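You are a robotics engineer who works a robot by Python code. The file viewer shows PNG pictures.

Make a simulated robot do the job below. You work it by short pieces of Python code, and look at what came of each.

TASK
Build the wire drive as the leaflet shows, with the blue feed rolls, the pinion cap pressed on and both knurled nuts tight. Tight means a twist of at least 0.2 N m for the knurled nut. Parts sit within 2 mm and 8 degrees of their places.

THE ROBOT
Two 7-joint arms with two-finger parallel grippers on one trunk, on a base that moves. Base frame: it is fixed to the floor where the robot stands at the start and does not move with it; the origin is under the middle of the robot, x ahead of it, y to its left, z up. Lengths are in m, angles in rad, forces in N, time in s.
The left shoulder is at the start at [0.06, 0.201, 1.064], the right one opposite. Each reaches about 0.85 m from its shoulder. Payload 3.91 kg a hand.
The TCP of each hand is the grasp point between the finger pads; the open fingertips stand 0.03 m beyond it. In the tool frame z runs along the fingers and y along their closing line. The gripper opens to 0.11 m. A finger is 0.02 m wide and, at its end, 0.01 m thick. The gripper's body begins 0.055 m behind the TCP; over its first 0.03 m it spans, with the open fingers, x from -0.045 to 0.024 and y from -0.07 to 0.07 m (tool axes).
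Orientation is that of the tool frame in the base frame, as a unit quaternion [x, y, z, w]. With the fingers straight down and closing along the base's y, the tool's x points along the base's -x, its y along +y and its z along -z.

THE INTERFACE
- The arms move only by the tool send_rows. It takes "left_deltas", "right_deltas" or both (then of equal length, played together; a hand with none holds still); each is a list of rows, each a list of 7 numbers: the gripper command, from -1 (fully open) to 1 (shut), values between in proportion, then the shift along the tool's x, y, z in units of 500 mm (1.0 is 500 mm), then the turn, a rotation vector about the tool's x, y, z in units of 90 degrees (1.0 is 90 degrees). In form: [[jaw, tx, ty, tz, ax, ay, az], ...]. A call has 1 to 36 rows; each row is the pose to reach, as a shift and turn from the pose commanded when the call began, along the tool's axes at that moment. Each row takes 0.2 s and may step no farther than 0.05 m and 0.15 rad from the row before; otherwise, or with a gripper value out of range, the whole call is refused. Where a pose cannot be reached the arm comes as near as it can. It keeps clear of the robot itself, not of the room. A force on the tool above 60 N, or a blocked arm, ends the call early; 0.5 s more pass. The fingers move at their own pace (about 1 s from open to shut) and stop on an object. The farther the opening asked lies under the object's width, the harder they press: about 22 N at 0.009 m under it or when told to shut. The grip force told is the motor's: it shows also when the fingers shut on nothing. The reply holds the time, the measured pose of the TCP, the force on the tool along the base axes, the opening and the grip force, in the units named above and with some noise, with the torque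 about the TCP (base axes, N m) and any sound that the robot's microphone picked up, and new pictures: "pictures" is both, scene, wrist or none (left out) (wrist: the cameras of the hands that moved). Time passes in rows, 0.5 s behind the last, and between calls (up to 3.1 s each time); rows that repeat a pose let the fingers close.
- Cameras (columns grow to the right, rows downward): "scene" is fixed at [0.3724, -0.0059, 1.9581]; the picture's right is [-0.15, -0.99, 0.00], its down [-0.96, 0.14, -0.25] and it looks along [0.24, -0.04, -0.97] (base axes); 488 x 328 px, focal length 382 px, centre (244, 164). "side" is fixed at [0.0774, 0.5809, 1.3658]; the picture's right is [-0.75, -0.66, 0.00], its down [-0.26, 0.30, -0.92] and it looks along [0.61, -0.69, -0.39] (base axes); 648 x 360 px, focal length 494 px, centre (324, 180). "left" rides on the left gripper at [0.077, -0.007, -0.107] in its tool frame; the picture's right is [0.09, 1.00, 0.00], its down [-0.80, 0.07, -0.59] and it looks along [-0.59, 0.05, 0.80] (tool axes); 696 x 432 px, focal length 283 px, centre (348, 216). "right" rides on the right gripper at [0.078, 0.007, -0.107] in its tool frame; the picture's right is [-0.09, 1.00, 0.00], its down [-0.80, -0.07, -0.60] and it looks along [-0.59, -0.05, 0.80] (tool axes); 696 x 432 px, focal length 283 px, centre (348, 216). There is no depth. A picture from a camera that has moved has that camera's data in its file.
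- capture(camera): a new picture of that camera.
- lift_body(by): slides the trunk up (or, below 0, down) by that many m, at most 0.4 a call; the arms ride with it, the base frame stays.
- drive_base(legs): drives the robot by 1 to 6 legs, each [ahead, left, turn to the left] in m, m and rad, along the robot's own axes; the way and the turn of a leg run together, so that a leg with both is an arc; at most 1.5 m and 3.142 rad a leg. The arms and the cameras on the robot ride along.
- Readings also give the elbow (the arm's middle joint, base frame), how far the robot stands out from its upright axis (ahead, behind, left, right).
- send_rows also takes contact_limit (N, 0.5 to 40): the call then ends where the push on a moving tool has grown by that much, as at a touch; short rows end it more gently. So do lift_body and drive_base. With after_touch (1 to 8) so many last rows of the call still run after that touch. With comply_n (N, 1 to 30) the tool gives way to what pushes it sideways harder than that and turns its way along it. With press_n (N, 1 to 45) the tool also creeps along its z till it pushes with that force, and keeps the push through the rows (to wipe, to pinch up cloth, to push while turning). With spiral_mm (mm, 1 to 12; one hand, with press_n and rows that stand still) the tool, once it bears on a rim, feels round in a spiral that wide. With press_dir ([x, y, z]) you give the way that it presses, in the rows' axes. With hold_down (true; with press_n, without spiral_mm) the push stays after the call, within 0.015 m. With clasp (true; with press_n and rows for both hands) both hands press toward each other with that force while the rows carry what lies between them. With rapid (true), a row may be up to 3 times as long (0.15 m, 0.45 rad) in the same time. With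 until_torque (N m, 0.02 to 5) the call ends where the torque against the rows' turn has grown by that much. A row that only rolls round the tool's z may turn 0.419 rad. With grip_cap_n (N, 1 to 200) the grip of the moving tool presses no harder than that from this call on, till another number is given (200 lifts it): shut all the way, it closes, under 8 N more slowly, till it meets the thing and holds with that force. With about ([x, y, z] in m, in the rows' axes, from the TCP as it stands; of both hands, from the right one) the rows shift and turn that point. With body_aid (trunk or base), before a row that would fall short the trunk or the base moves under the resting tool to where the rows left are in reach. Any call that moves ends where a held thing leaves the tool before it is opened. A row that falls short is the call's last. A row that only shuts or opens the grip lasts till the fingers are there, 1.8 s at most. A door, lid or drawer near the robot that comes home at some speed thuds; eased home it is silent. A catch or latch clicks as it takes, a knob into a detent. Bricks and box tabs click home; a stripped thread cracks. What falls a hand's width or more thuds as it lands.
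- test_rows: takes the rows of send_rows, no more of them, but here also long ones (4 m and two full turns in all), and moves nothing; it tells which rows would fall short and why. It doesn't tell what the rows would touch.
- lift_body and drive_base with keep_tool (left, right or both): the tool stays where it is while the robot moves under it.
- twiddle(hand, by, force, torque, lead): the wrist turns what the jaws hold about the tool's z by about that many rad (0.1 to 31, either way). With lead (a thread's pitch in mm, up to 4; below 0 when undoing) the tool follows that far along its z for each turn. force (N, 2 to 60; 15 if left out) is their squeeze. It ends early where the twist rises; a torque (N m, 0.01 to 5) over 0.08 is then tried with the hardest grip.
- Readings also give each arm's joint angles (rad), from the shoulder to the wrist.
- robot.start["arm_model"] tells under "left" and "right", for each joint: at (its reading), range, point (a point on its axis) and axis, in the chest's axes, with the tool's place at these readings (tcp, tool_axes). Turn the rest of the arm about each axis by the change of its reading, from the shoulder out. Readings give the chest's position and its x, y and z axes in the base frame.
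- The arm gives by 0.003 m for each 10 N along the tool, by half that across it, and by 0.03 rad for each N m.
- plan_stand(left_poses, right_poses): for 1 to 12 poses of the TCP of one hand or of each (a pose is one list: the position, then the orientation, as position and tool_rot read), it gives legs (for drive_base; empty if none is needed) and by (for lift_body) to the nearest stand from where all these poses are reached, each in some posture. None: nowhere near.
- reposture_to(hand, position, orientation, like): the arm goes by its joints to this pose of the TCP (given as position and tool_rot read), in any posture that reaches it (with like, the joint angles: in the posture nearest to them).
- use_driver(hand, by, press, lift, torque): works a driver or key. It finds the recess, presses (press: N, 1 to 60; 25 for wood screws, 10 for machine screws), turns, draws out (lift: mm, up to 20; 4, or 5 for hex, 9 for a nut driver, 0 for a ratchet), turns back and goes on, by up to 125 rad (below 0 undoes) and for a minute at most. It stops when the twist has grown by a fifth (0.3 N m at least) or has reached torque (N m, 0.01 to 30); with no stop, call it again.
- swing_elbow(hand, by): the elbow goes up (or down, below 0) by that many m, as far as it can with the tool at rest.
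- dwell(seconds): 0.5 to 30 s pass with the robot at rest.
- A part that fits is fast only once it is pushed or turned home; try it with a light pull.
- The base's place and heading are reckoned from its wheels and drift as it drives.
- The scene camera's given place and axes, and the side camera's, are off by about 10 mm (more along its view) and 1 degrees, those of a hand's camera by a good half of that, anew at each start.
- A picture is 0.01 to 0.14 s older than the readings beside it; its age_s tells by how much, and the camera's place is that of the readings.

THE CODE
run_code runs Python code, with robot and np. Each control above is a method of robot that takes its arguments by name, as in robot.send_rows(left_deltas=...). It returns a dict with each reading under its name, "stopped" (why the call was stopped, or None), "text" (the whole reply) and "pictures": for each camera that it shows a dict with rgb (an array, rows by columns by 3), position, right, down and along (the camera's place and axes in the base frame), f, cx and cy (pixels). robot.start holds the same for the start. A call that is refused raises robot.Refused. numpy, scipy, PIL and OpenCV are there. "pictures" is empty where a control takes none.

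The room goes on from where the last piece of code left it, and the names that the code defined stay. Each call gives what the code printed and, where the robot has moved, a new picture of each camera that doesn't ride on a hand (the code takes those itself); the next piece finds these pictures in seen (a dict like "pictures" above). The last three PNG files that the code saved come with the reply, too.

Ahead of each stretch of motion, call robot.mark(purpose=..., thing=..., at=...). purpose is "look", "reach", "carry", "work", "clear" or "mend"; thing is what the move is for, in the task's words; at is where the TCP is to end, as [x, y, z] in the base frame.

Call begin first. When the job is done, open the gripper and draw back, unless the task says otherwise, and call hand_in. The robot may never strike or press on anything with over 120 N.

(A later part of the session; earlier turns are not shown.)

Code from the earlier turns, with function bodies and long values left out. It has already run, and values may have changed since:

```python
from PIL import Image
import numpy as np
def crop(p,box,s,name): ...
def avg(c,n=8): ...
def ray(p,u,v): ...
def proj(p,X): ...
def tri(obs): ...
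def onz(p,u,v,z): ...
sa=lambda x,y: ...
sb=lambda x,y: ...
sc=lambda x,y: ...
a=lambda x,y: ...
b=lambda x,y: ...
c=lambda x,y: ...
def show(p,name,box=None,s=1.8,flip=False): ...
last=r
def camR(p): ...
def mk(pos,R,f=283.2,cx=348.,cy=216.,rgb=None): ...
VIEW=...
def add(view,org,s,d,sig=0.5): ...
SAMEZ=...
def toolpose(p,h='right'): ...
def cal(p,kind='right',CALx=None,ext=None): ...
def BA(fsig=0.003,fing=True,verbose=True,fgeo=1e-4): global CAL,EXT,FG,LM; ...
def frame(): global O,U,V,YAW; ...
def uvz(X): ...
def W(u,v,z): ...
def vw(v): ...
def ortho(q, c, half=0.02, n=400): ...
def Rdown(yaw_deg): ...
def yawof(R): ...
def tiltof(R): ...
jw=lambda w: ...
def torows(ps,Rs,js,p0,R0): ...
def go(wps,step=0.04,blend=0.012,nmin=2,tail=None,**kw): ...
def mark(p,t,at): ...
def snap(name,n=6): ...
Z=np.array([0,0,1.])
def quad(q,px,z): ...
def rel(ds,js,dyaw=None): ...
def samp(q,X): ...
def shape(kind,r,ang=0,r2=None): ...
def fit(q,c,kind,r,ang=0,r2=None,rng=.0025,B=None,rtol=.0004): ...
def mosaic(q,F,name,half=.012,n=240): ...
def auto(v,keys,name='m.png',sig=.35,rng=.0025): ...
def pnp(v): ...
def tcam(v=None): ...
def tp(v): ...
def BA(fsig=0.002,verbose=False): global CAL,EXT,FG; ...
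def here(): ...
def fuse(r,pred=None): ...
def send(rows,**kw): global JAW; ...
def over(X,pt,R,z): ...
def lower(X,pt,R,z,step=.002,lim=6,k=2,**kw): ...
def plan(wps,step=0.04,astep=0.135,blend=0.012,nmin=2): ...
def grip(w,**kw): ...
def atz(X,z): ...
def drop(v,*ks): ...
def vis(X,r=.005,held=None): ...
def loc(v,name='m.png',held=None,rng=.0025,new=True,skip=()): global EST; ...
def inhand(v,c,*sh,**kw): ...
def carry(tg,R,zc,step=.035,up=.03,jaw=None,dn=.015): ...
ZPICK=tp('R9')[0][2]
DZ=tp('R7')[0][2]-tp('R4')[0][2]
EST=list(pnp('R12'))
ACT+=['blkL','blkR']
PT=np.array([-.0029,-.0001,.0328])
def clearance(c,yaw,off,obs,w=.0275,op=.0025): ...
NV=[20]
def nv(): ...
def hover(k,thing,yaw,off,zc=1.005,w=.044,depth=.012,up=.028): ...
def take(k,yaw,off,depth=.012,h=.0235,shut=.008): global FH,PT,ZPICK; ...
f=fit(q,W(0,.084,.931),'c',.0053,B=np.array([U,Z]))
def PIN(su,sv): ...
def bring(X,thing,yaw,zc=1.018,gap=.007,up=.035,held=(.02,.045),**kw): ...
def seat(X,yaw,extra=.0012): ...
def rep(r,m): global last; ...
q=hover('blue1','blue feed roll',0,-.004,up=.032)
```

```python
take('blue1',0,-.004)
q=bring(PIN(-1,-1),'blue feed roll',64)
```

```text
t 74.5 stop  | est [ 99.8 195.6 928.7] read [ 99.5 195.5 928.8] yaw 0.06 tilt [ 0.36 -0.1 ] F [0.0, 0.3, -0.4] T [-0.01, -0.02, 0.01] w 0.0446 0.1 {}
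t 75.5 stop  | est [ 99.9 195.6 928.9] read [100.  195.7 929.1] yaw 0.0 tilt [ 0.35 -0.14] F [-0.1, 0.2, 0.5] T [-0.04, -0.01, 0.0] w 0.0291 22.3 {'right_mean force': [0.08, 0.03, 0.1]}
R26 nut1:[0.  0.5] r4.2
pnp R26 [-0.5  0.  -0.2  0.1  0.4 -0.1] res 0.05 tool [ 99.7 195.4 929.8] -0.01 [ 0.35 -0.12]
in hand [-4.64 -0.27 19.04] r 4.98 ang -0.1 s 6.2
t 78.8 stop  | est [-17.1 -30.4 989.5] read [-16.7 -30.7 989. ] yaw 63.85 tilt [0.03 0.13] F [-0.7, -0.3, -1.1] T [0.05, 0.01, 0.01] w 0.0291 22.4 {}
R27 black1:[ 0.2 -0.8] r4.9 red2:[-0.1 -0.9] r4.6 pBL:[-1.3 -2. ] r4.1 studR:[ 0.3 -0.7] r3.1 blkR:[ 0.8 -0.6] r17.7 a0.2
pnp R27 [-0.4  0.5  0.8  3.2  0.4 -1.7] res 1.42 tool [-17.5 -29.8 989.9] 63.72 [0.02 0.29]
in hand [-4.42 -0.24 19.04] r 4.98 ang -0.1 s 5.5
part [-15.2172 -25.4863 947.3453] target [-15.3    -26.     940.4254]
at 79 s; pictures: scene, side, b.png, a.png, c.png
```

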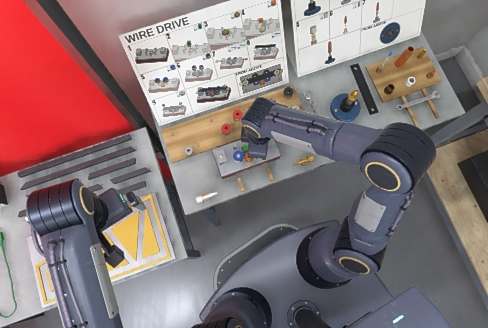

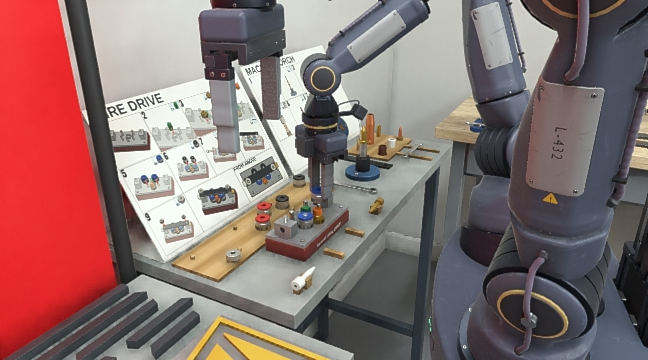

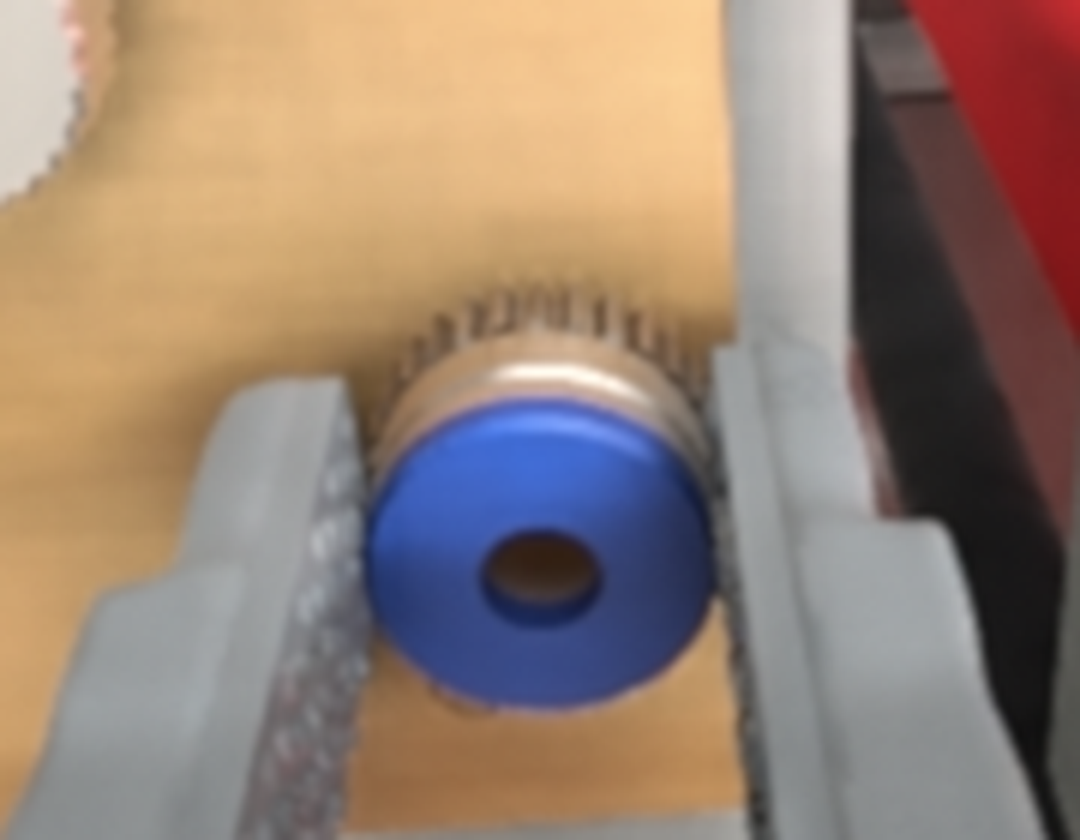

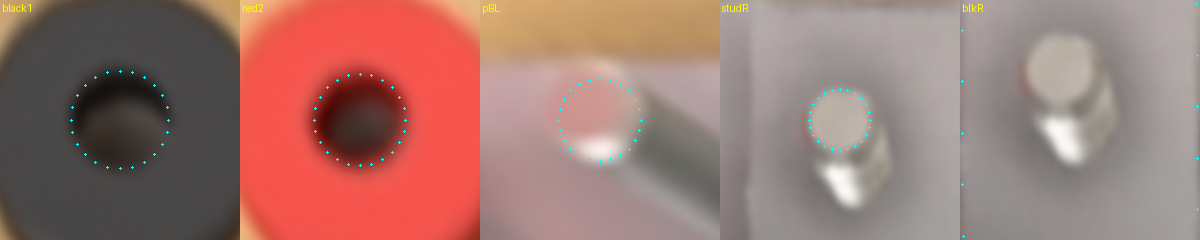

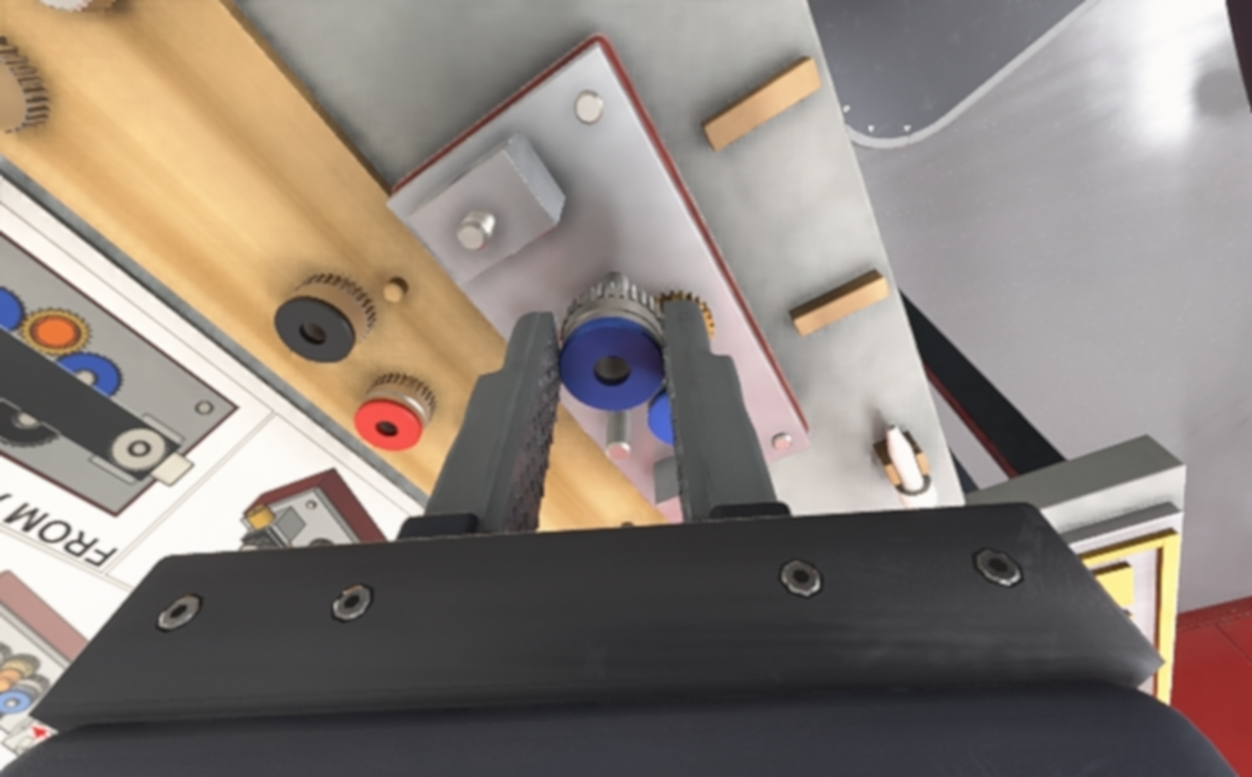

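```python
drop('R27','pBL');EST=list(pnp('R27'));PT[0]=-.0044
for k in ['pFL','pFR','pBL','pBR']: ACT.remove(k)
r=seat(PIN(-1,-1),64)
```

```text
pnp R27 [-0.6  0.6  0.7  1.1 -0.6  0.1] res 0.46 tool [-17.7 -29.8 989.7] 63.82 [0.05 0.17]
t 82.3 stop stopped in row 14 (right hand): the force on the tool changed by as much as was asked; the | est [-16.3 -29.6 957.8] read [-16.3 -29.6 957.8] yaw 64.15 tilt [-0.18 -0.08] F [-0.4, 0.9, -0.9] T [0.03, 0.01, -0.01] w 0.0291 22.0 {}
R28 black1:[1.6 0.2] r5.0 red2:[1.4 0.4] r4.6 studR:[1.2 0.3] r3.0 blkR:[1.5 0.4] r17.8 a0.3
pnp R28 [-0.4 -1.1 -0.3 -0.3  0.5  0.1] res 0.37 tool [-17.5 -29.8 957.5] 64.02 [-0.3  -0.13]
seat z expected 957.3 part [-15.5137 -26.1064 914.9777]
at 82 s; pictures: scene, side, m.png, b.png
```

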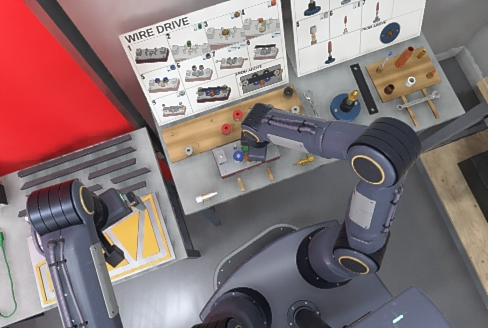

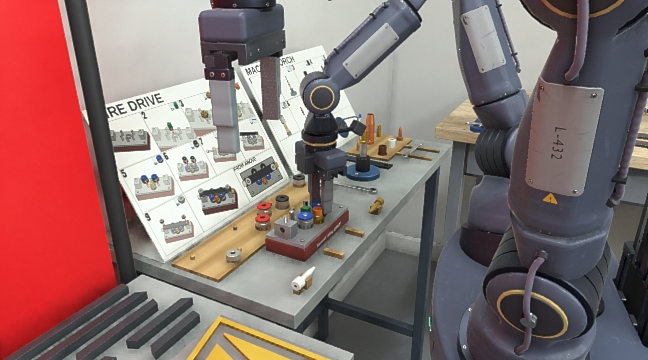

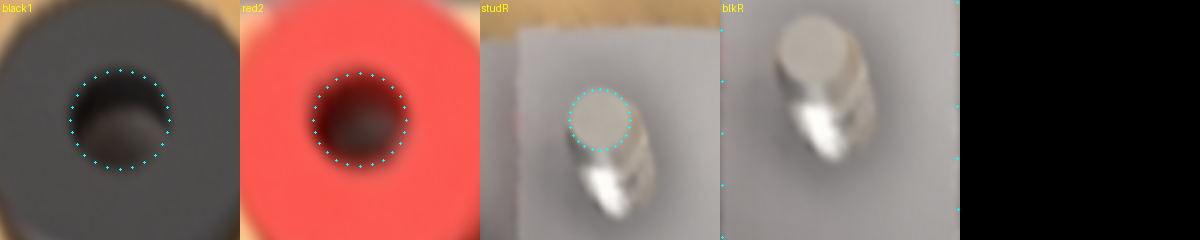

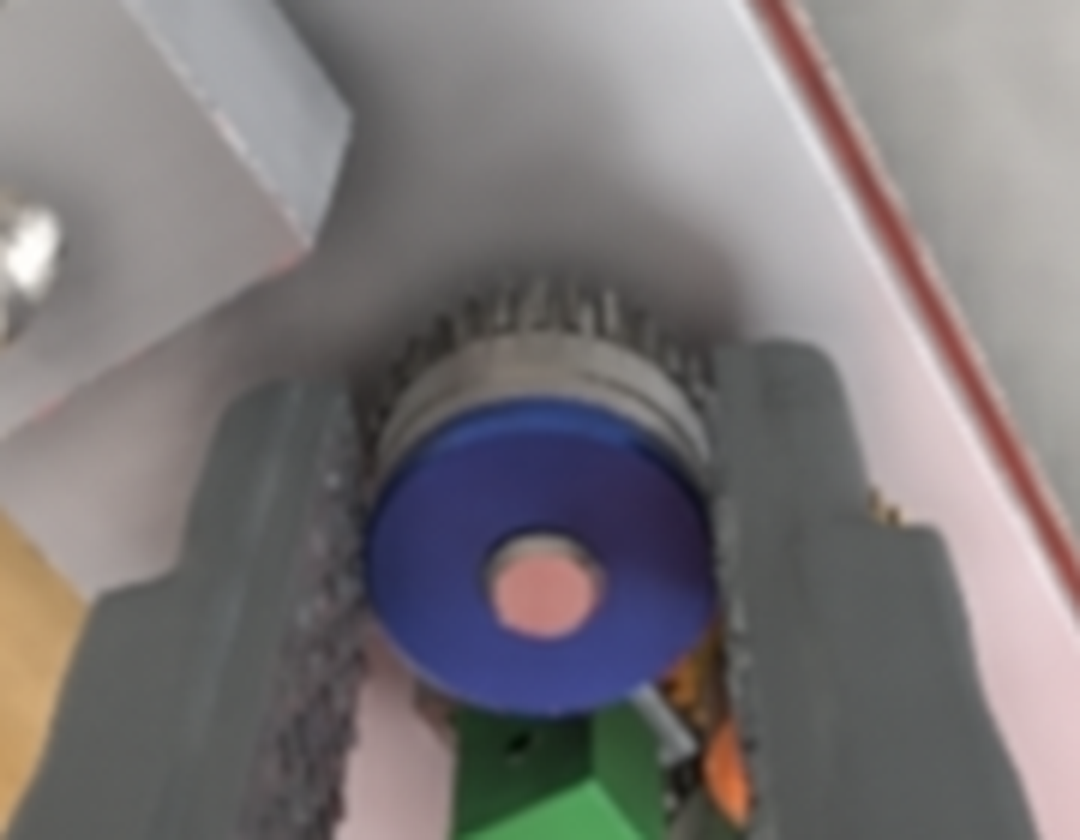

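```python
mark('clear','blue feed roll',atz(EST[0],1.0));grip(.034)
q=hover('black1','black pressure roll',20,.002,up=.032,w=.042,zc=1.0)
assert np.linalg.norm((over(LM['black1'],[.002,0,0],Rdown(20),0)-EST[0])[:2])<.003
take('black1',20,.002)
q=bring(PIN(1,1),'black pressure roll',20,zc=1.012,skip=('studL','studR'))
```

```text
t 83.1 stop  | est [-16.6 -29.5 957.4] read [-15.7 -29.1 957.2] yaw 64.2 tilt [-0.16 -0.15] F [0.7, -0.5, -0.4] T [-0.01, 0.03, 0.03] w 0.0341 0.0 {'right_mean force': [0.15, 0.04, -0.36]}
t 85.9 stop  | est [101.8 -67.7 952.1] read [102.3 -68.  952. ] yaw 20.06 tilt [ 0.08 -0.03] F [0.0, 0.0, -0.2] T [0.02, 0.0, -0.01] w 0.0417 0.0 {}
R29 black1:[ 0.6 -0.4] r5.0 black2:[0.5 0. ] r5.0 red1:[ 0.5 -0.5] r4.8 nut2:[0.6 0.4] r4.2
pnp R29 [-0.5 -0.2  0.7 -1.   0.8 -0. ] res 0.44 tool [101.1 -67.5 952.6] 20.01 [-0.01 -0.11]
t 87.6 stop  | est [101.7 -67.5 928.3] read [102.1 -67.6 928.3] yaw 20.18 tilt [-0.02 -0.11] F [0.1, 0.9, -0.2] T [0.03, -0.01, 0.0] w 0.0417 0.0 {}
t 89.0 stop  | est [102.3 -67.9 928.6] read [103.  -68.3 928.8] yaw 19.99 tilt [0.21 0.3 ] F [-0.3, -1.3, 2.2] T [-0.09, -0.02, -0.03] w 0.0287 22.4 {'right_mean force': [-0.23, 0.05, 0.16]}
R30 black2:[ 1.2 -0.2] r5.0 red1:[ 1.1 -0.3] r4.8 nut2:[1.  0.3] r4.2
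pnp R30 [-1.6  0.2  0.4  0.2  2.2  0.9] res 0.56 tool [101.2 -67.9 928.7] 20.03 [0.09 0.28]
in hand [ 1.6  -0.18 18.47] r 4.97 ang 0.1 s 4.5
t 91.3 stop  | est [ 17.   27.4 988.3] read [ 17.2  28.1 987.2] yaw 20.07 tilt [ 0.02 -0.05] F [0.1, -0.8, -1.4] T [-0.02, -0.02, -0.03] w 0.0287 21.8 {}
R31 nut1:[-0.3 -0.8] r3.8 blkL:[ 0.8 -0.7] r18.0 a-0.1 blkR:[-0.9 -0.2] r17.7 a-0.2
pnp R31 [ 0.3  0.1  1.5 -1.3 -1.7  2.9] res 1.4 tool [ 17.   28.2 988.6] 20.1 [ 0.13 -0.19]
in hand [ 1.9  -0.15 18.47] r 5.2 ang -0.5 s 4.0
part [ 15.6147  27.3244 946.6476] target [ 15.3     26.     940.4254]
at 91 s; pictures: scene, side, b.png, a.png, c.png
```

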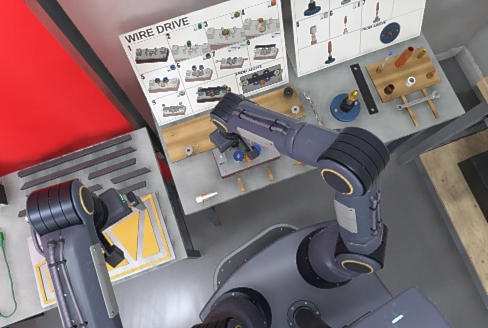

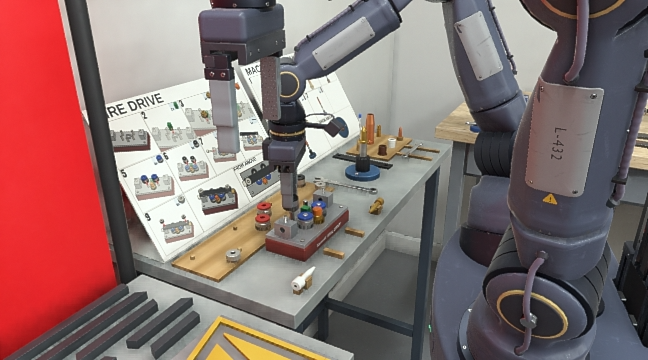

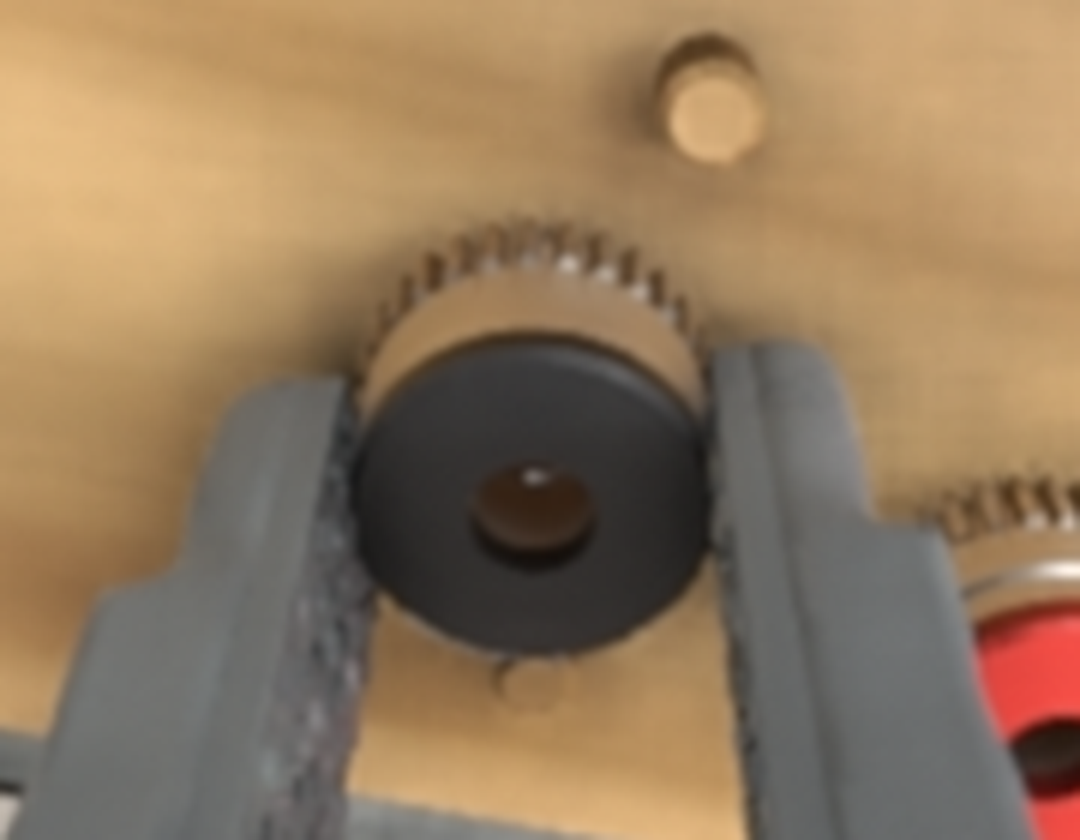

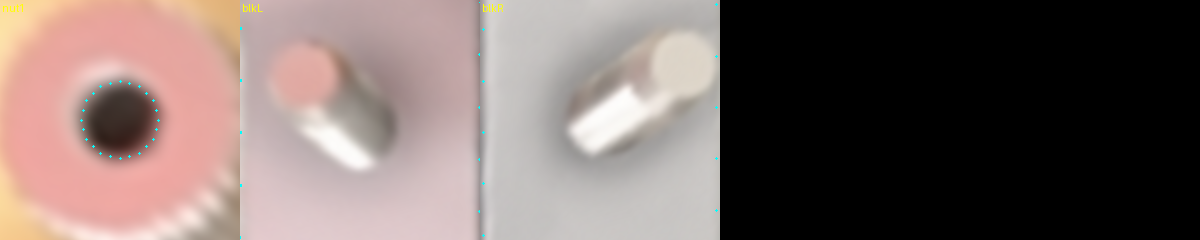

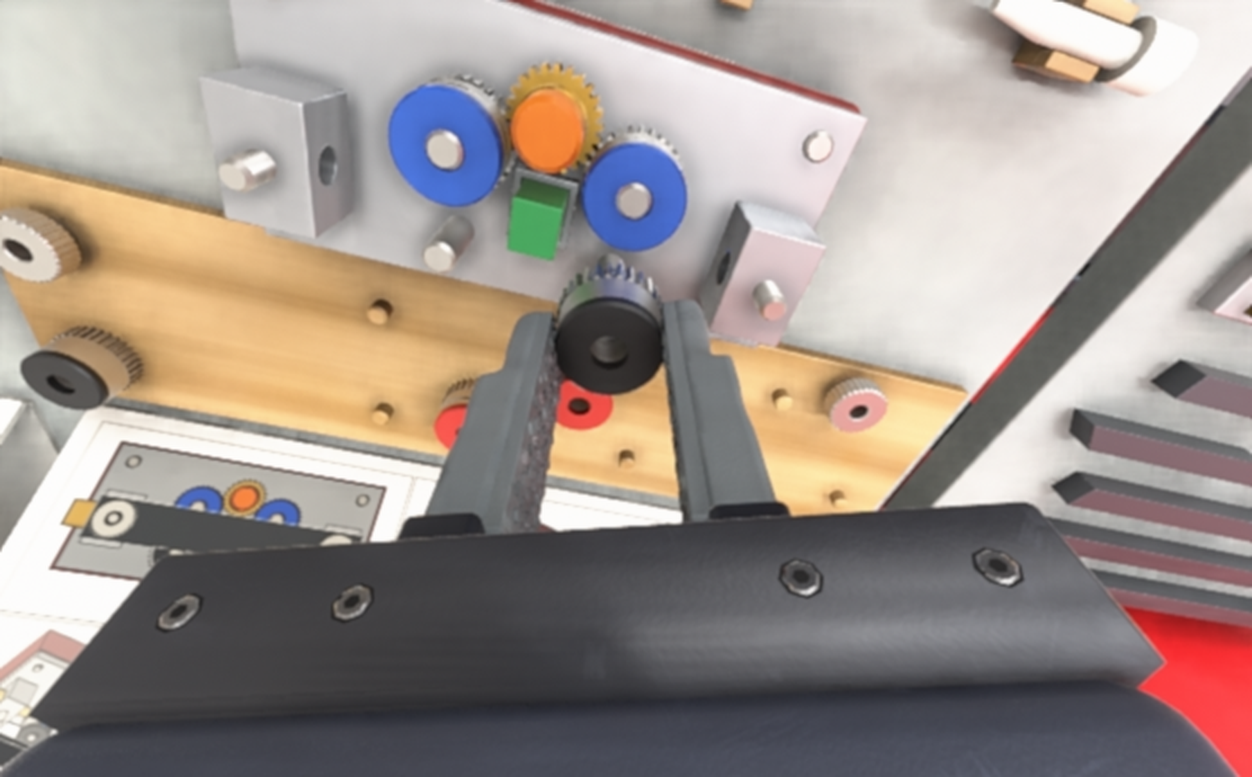

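```python
auto('R31',['pFL','pFR','pBR','studL','studR','black2','scrL'],'a.png',rng=.001)
SAMEZ.append(['blkL','blkR']);VIEW.pop('T',None)
BA();frame();EST=list(pnp('R31'))
for k in ['pFR','pBR','pFL','pBL','studL','studR','blkL','blkR','holeL','holeRi']: print(k,(uvz(LM[k])*1000).round(1))
ZPICK=tp('R30')[0][2];PT[0]=.0018;print(uvz(EST[0]+EST[1]@PT)*1e3)
ACT+=['pFL','pFR']
r=seat(PIN(1,1),20)
```

```text
R31 pFL:[-0.5 -0.2] r4.1 pFR:[-0.3 -0.1] r4.0 pBR:[-0.2 -0.2] r3.9 studL:[-0.6  0. ] r2.8 studR:[-0.2 -0.3] r3.0 black2:[ 0.6 -0.5] r4.8 scrL:[-0.4  0. ] r3.4
S0 rms 0.3 [('bdFL', array([-0.2,  1. ]))] [ 0.   0.   0.   0.   0.1 -0. ]
D0 rms 0.28 [('brH1', array([-1. , -0.6]))] [ 0.   0.   0.   0.  -0.  -0.1]
R1 rms 0.32 [('Rif', array([-0.2,  1.2]))] [-0.5 -0.2 -0.2  0.1  0.5 -0.5]
R31 rms 0.31 [('blkL', array([ 0.3, -1.1]))] [ 0.8  0.1  1.  -0.6 -0.4  1.1]
cost 146.5 fg [-0.0004  0.0008 -0.    ] right [ 0.0035 -0.0042  0.0111 -0.0005 -0.0001  0.0044 -0.0003]
pnp R31 [ 0.7  0.1  1.  -0.6 -0.5  1.2] res 1.07 tool [ 17.5  28.2 988.1] 20.01 [ 0.07 -0.13]
pFR [-15.2 -26.  940.4]
pBR [ 15.3 -25.8 940.3]
pFL [-15.2  26.1 940.3]
pBL [ 15.2  25.7 940.4]
studL [  0.   71.7 953.7]
studR [ -0.  -71.7 953.7]
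blkL [  0.1  71.8 941.3]
blkR [ -0.1 -71.7 941.1]
holeL [ -0.1  83.4 930.5]
holeRi [ -0.2 -60.3 930.6]
[ 15.8884  27.3257 946.1496]
t 94.3 stop  | est [ 17.1  26.7 956. ] read [ 17.2  26.6 957.2] yaw 20.09 tilt [ 0.18 -0.  ] F [1.6, 0.7, 5.0] T [-0.04, 0.03, 0.01] w 0.0285 21.9 {}
R32 red1:[-0.6 -0.1] r4.6 nut1:[-0.3 -0.8] r3.8 studR:[0.2 0.6] r3.0 studL:[-0.4 -0.5] r2.9 blkL:[-0.6 -0.6] r17.7 a0.1 blkR:[0.3 0.7] r17.8 a0.1 pFL:[ 0.1 -0.3] r4.0 pFR:[0.2 0.3] r3.9
pnp R32 [-0.8 -0.7 -0.5  0.8  1.3 -2.5] res 0.66 tool [ 16.7  26.7 956.9] 19.92 [0.06 0.03]
seat z expected 956.0 part [ 15.1526  25.8982 914.9561]
at 94 s; pictures: scene, side, a.png, m.png, b.png
```

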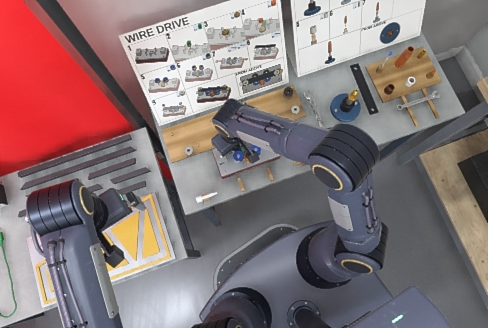

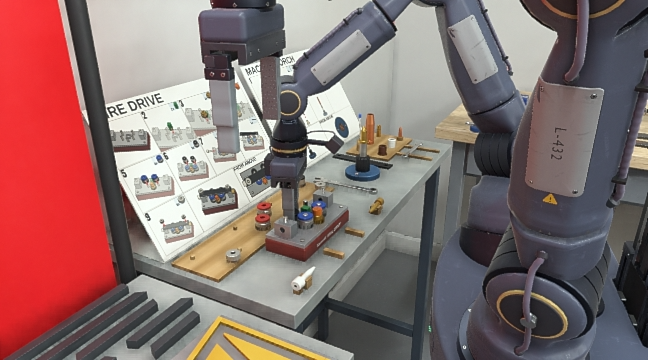

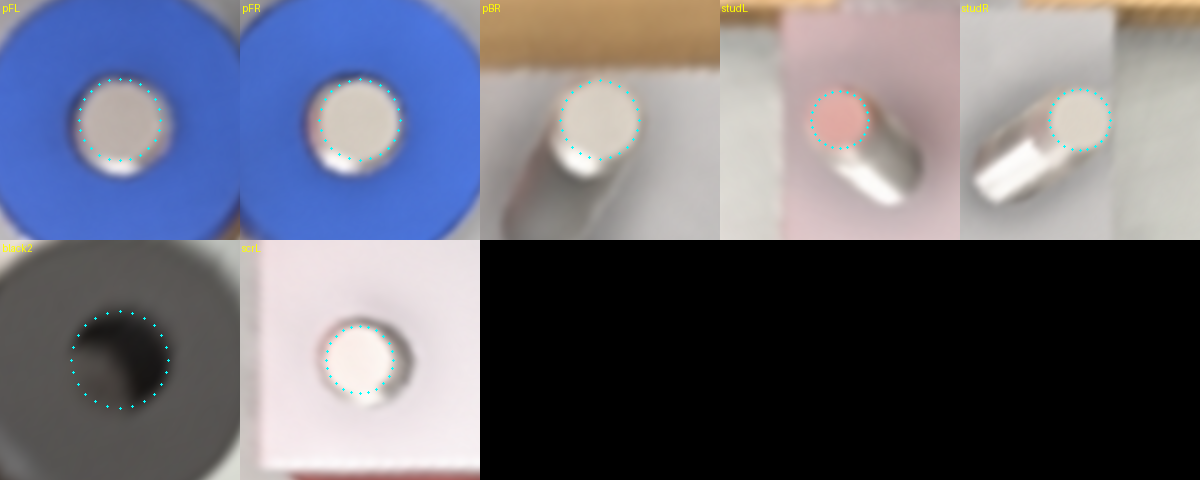

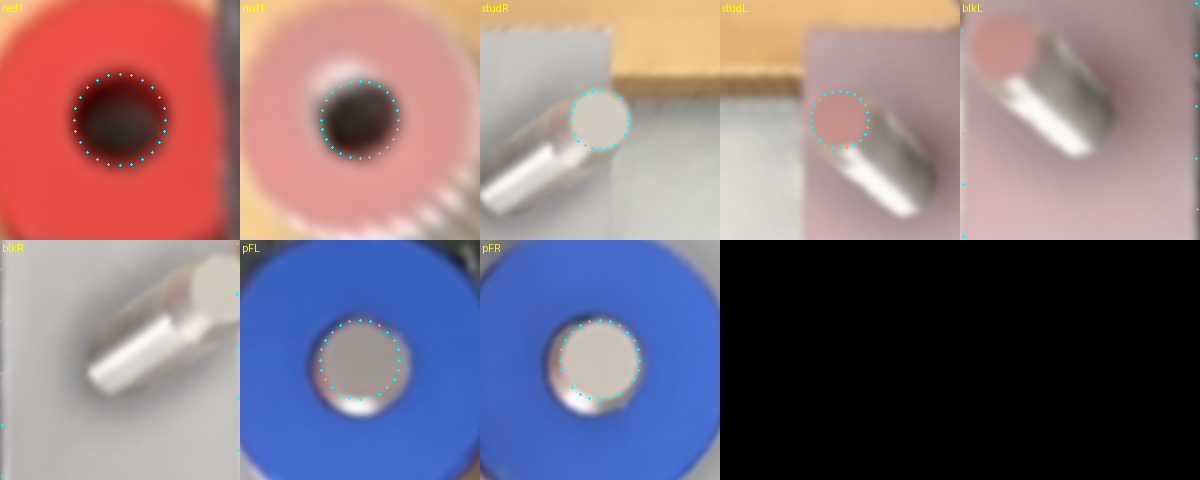

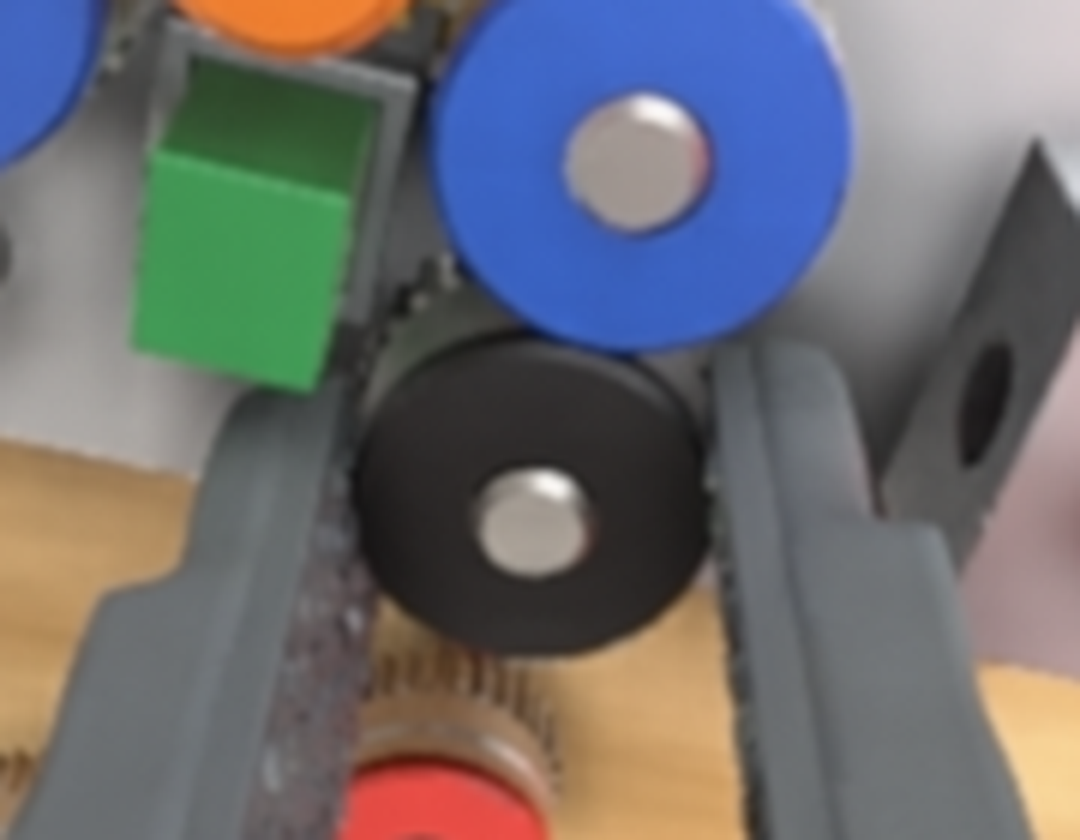

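```python
mark('clear','black pressure roll',atz(EST[0],1.0));send(rel([(0,0,1)],jw(.034)));EST[0][2]-=.001
q=hover('black2','black pressure roll',-20,.002,up=.032,w=.044,zc=1.003);VB=('R%d'%NV[0]);
assert np.linalg.norm((over(LM['black2'],[.002,0,0],Rdown(-20),0)-EST[0])[:2])<.003
take('black2',-20,.002)
ACT+=['pBL']
q=bring(PIN(1,-1),'black pressure roll',-20,zc=1.015)
```

```text
t 95.0 stop  | est [ 16.4  26.6 956.8] read [ 16.1  26.5 955.6] yaw 20.09 tilt [ 0.06 -0.2 ] F [-0.1, 0.0, 0.9] T [-0.02, -0.02, 0.04] w 0.0347 0.0 {}
t 97.9 stop  | est [ 129.7 -186.6  951.7] read [ 129.6 -187.   950.8] yaw -20.13 tilt [-0.19  0.27] F [0.1, 0.2, -0.3] T [0.01, 0.04, 0.0] w 0.0445 0.1 {}
R33 black2:[ 0.3 -0.4] r5.1 nut2:[ 0.2 -0.2] r4.3
pnp R33 [ 0.1  0.   0.9 -0.2 -0.3  0.4] res 0.26 tool [ 129.6 -186.5  950.9] -20.16 [-0.22  0.24]
t 99.3 stop  | est [ 129.8 -187.2  929. ] read [ 129.7 -188.3  929.5] yaw -20.03 tilt [0.2  0.07] F [-0.3, -0.6, 0.6] T [0.0, -0.01, 0.01] w 0.0445 0.0 {}
t 100.1 stop  | est [ 130.5 -187.3  929.2] read [ 131.1 -187.3  929.4] yaw -20.03 tilt [0.16 0.03] F [0.7, 0.3, 0.4] T [-0.02, 0.03, 0.03] w 0.0293 21.9 {'right_mean force': [0.24, 0.19, -0.01]}
R34 nut2:[ 0.8 -0.9] r4.3
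pnp R34 [-0.7  0.9 -0.3  0.7  0.5 -0.1] res 0.08 tool [ 129.7 -186.5  928.9] -20.11 [0.16 0.03]
in hand [ 2.07 -0.07 18.35] r 5.08 ang 0.2 s 4.0
t 103.0 stop  | est [ 17.2 -27.7 989.2] read [ 17.1 -28.8 989.3] yaw -20.02 tilt [-0.28 -0.04] F [0.9, 0.3, -1.0] T [0.0, -0.05, -0.02] w 0.0288 21.7 {}
R35 red1:[ 0.1 -0.3] r4.7 nut1:[-0.1 -0.5] r4.0 nut2:[ 0.7 -0.8] r3.8 studR:[ 0.5 -0.6] r3.0 studL:[-0.2 -0.3] r3.0 blkL:[-0.4 -0.7] r17.5 a0.1 blkR:[ 0.5 -0.3] r17.8 a-0.3 pFL:[ 0.2 -0.5] r4.0 pFR:[ 0.4 -0.5] r4.1 pBL:[0.4 0. ] r4.1
pnp R35 [ 0.4  2.5 -0.   2.3  0.5 -2.1] res 0.85 tool [ 17.  -27.5 989.1] -20.21 [-0.31  0.09]
in hand [ 2.12 -0.12 18.35] r 5.13 ang 0.1 s 4.4
part [ 14.7782 -26.7949 947.2523] target [ 15.3    -26.     940.3041]
at 103 s; pictures: scene, side, b.png, a.png, c.png
```

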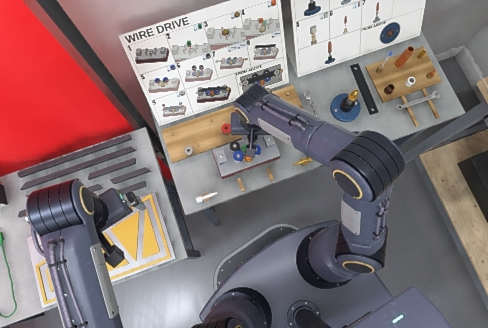

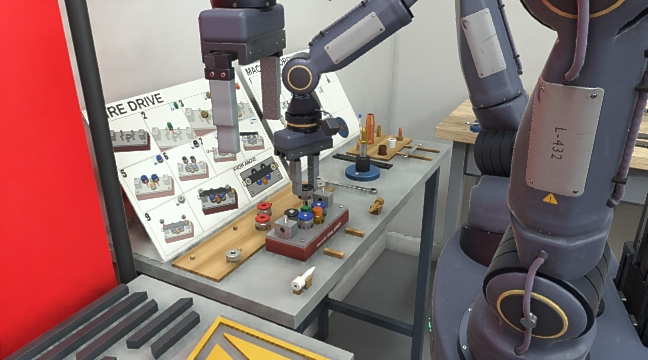

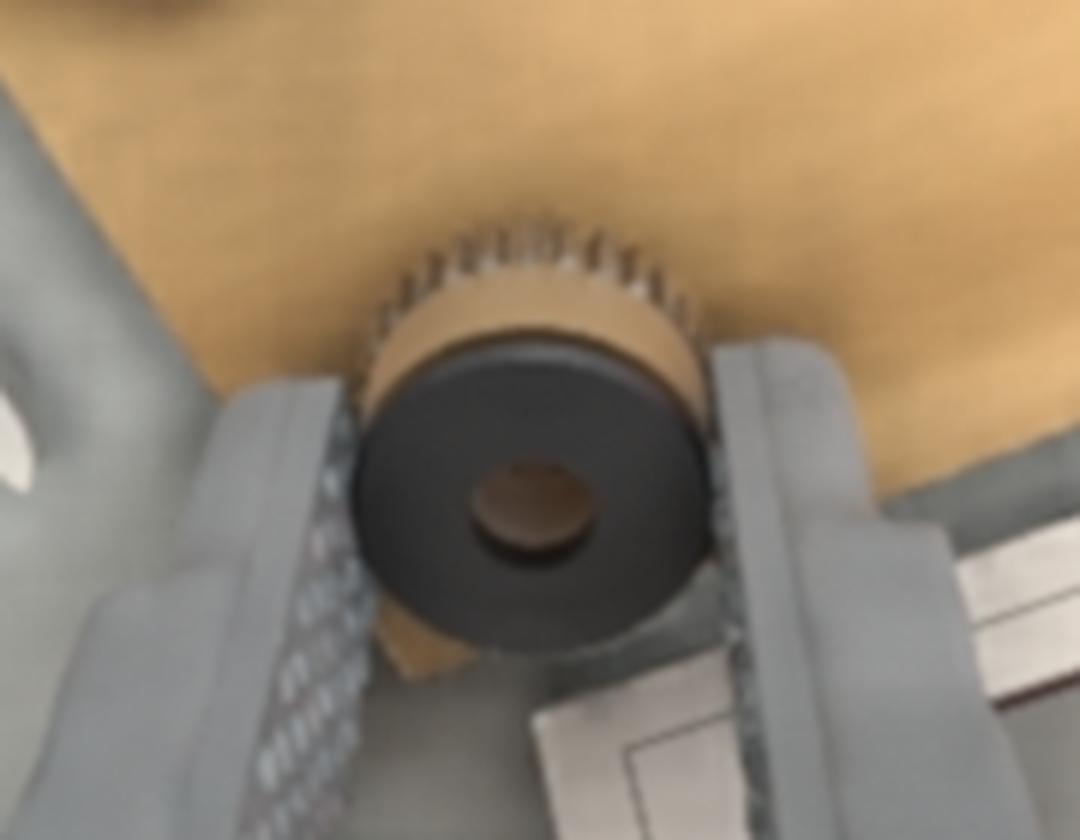

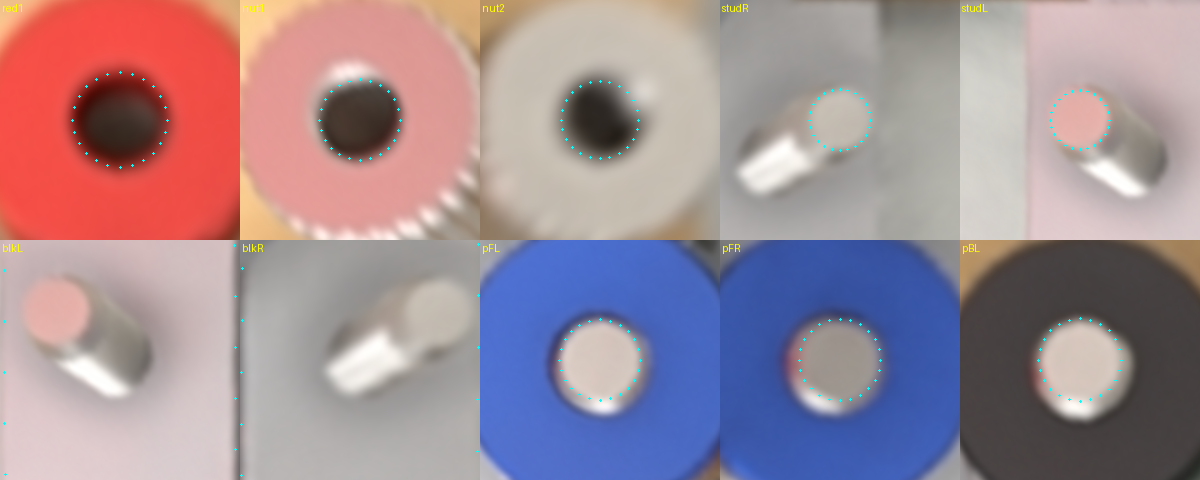

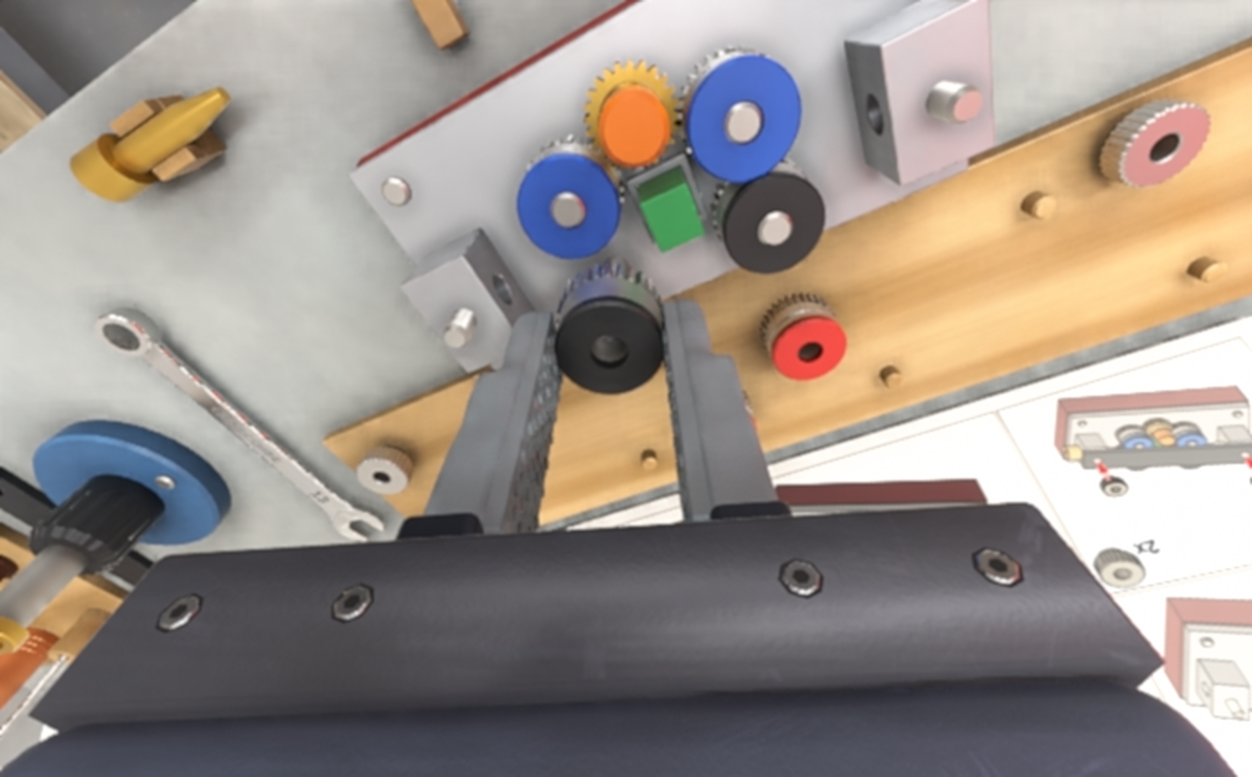

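```python
r=seat(PIN(1,-1),-20,extra=.0008)
def tile(items,name,s=5):
    ims=[Image.fromarray(VIEW[v][1]['rgb']).crop(b_).resize(((b_[2]-b_[0])*s,(b_[3]-b_[1])*s),Image.LANCZOS) for v,b_ in items]
    out=Image.new('RGB',(max(i.width for i in ims),sum(i.height for i in ims)));y=0
    for i in ims: out.paste(i,(0,y));y+=i.height
    out.save(name)
tile([('R10',(10,40,150,110)),('R35',(20,40,160,120))],'a.png',8)
tile([('R10',(535,0,690,50)),('R31',(535,0,690,60)),('R1',(400,0,555,50))],'c.png',8)
```

```text
t 106.2 stop  | est [ 17.6 -26.8 956.1] read [ 17.9 -26.9 956.7] yaw -19.58 tilt [ 0.25 -0.19] F [0.4, -1.1, 1.5] T [0.02, 0.01, 0.01] w 0.0288 21.5 {}
R36 red1:[-0.3 -0.6] r4.7 studR:[ 0.2 -0.1] r3.0 studL:[-0.2 -0.7] r3.0 blkL:[-0.2 -0.9] r17.7 a-0.1 blkR:[ 0.2 -0. ] r17.8 a-0.8 pFL:[ 0.1 -0.7] r4.0 pFR:[ 0.2 -0.3] r3.9 pBL:[ 0.2 -0.3] r4.1
pnp R36 [-0.5  0.7  0.4  1.5  0.7 -1.5] res 0.63 tool [ 17.3 -26.4 956.6] -19.75 [ 0.19 -0.1 ]
seat z expected 956.4 part [ 15.4466 -25.8537 914.7201]
at 106 s; pictures: scene, side, b.png, a.png, c.png
```

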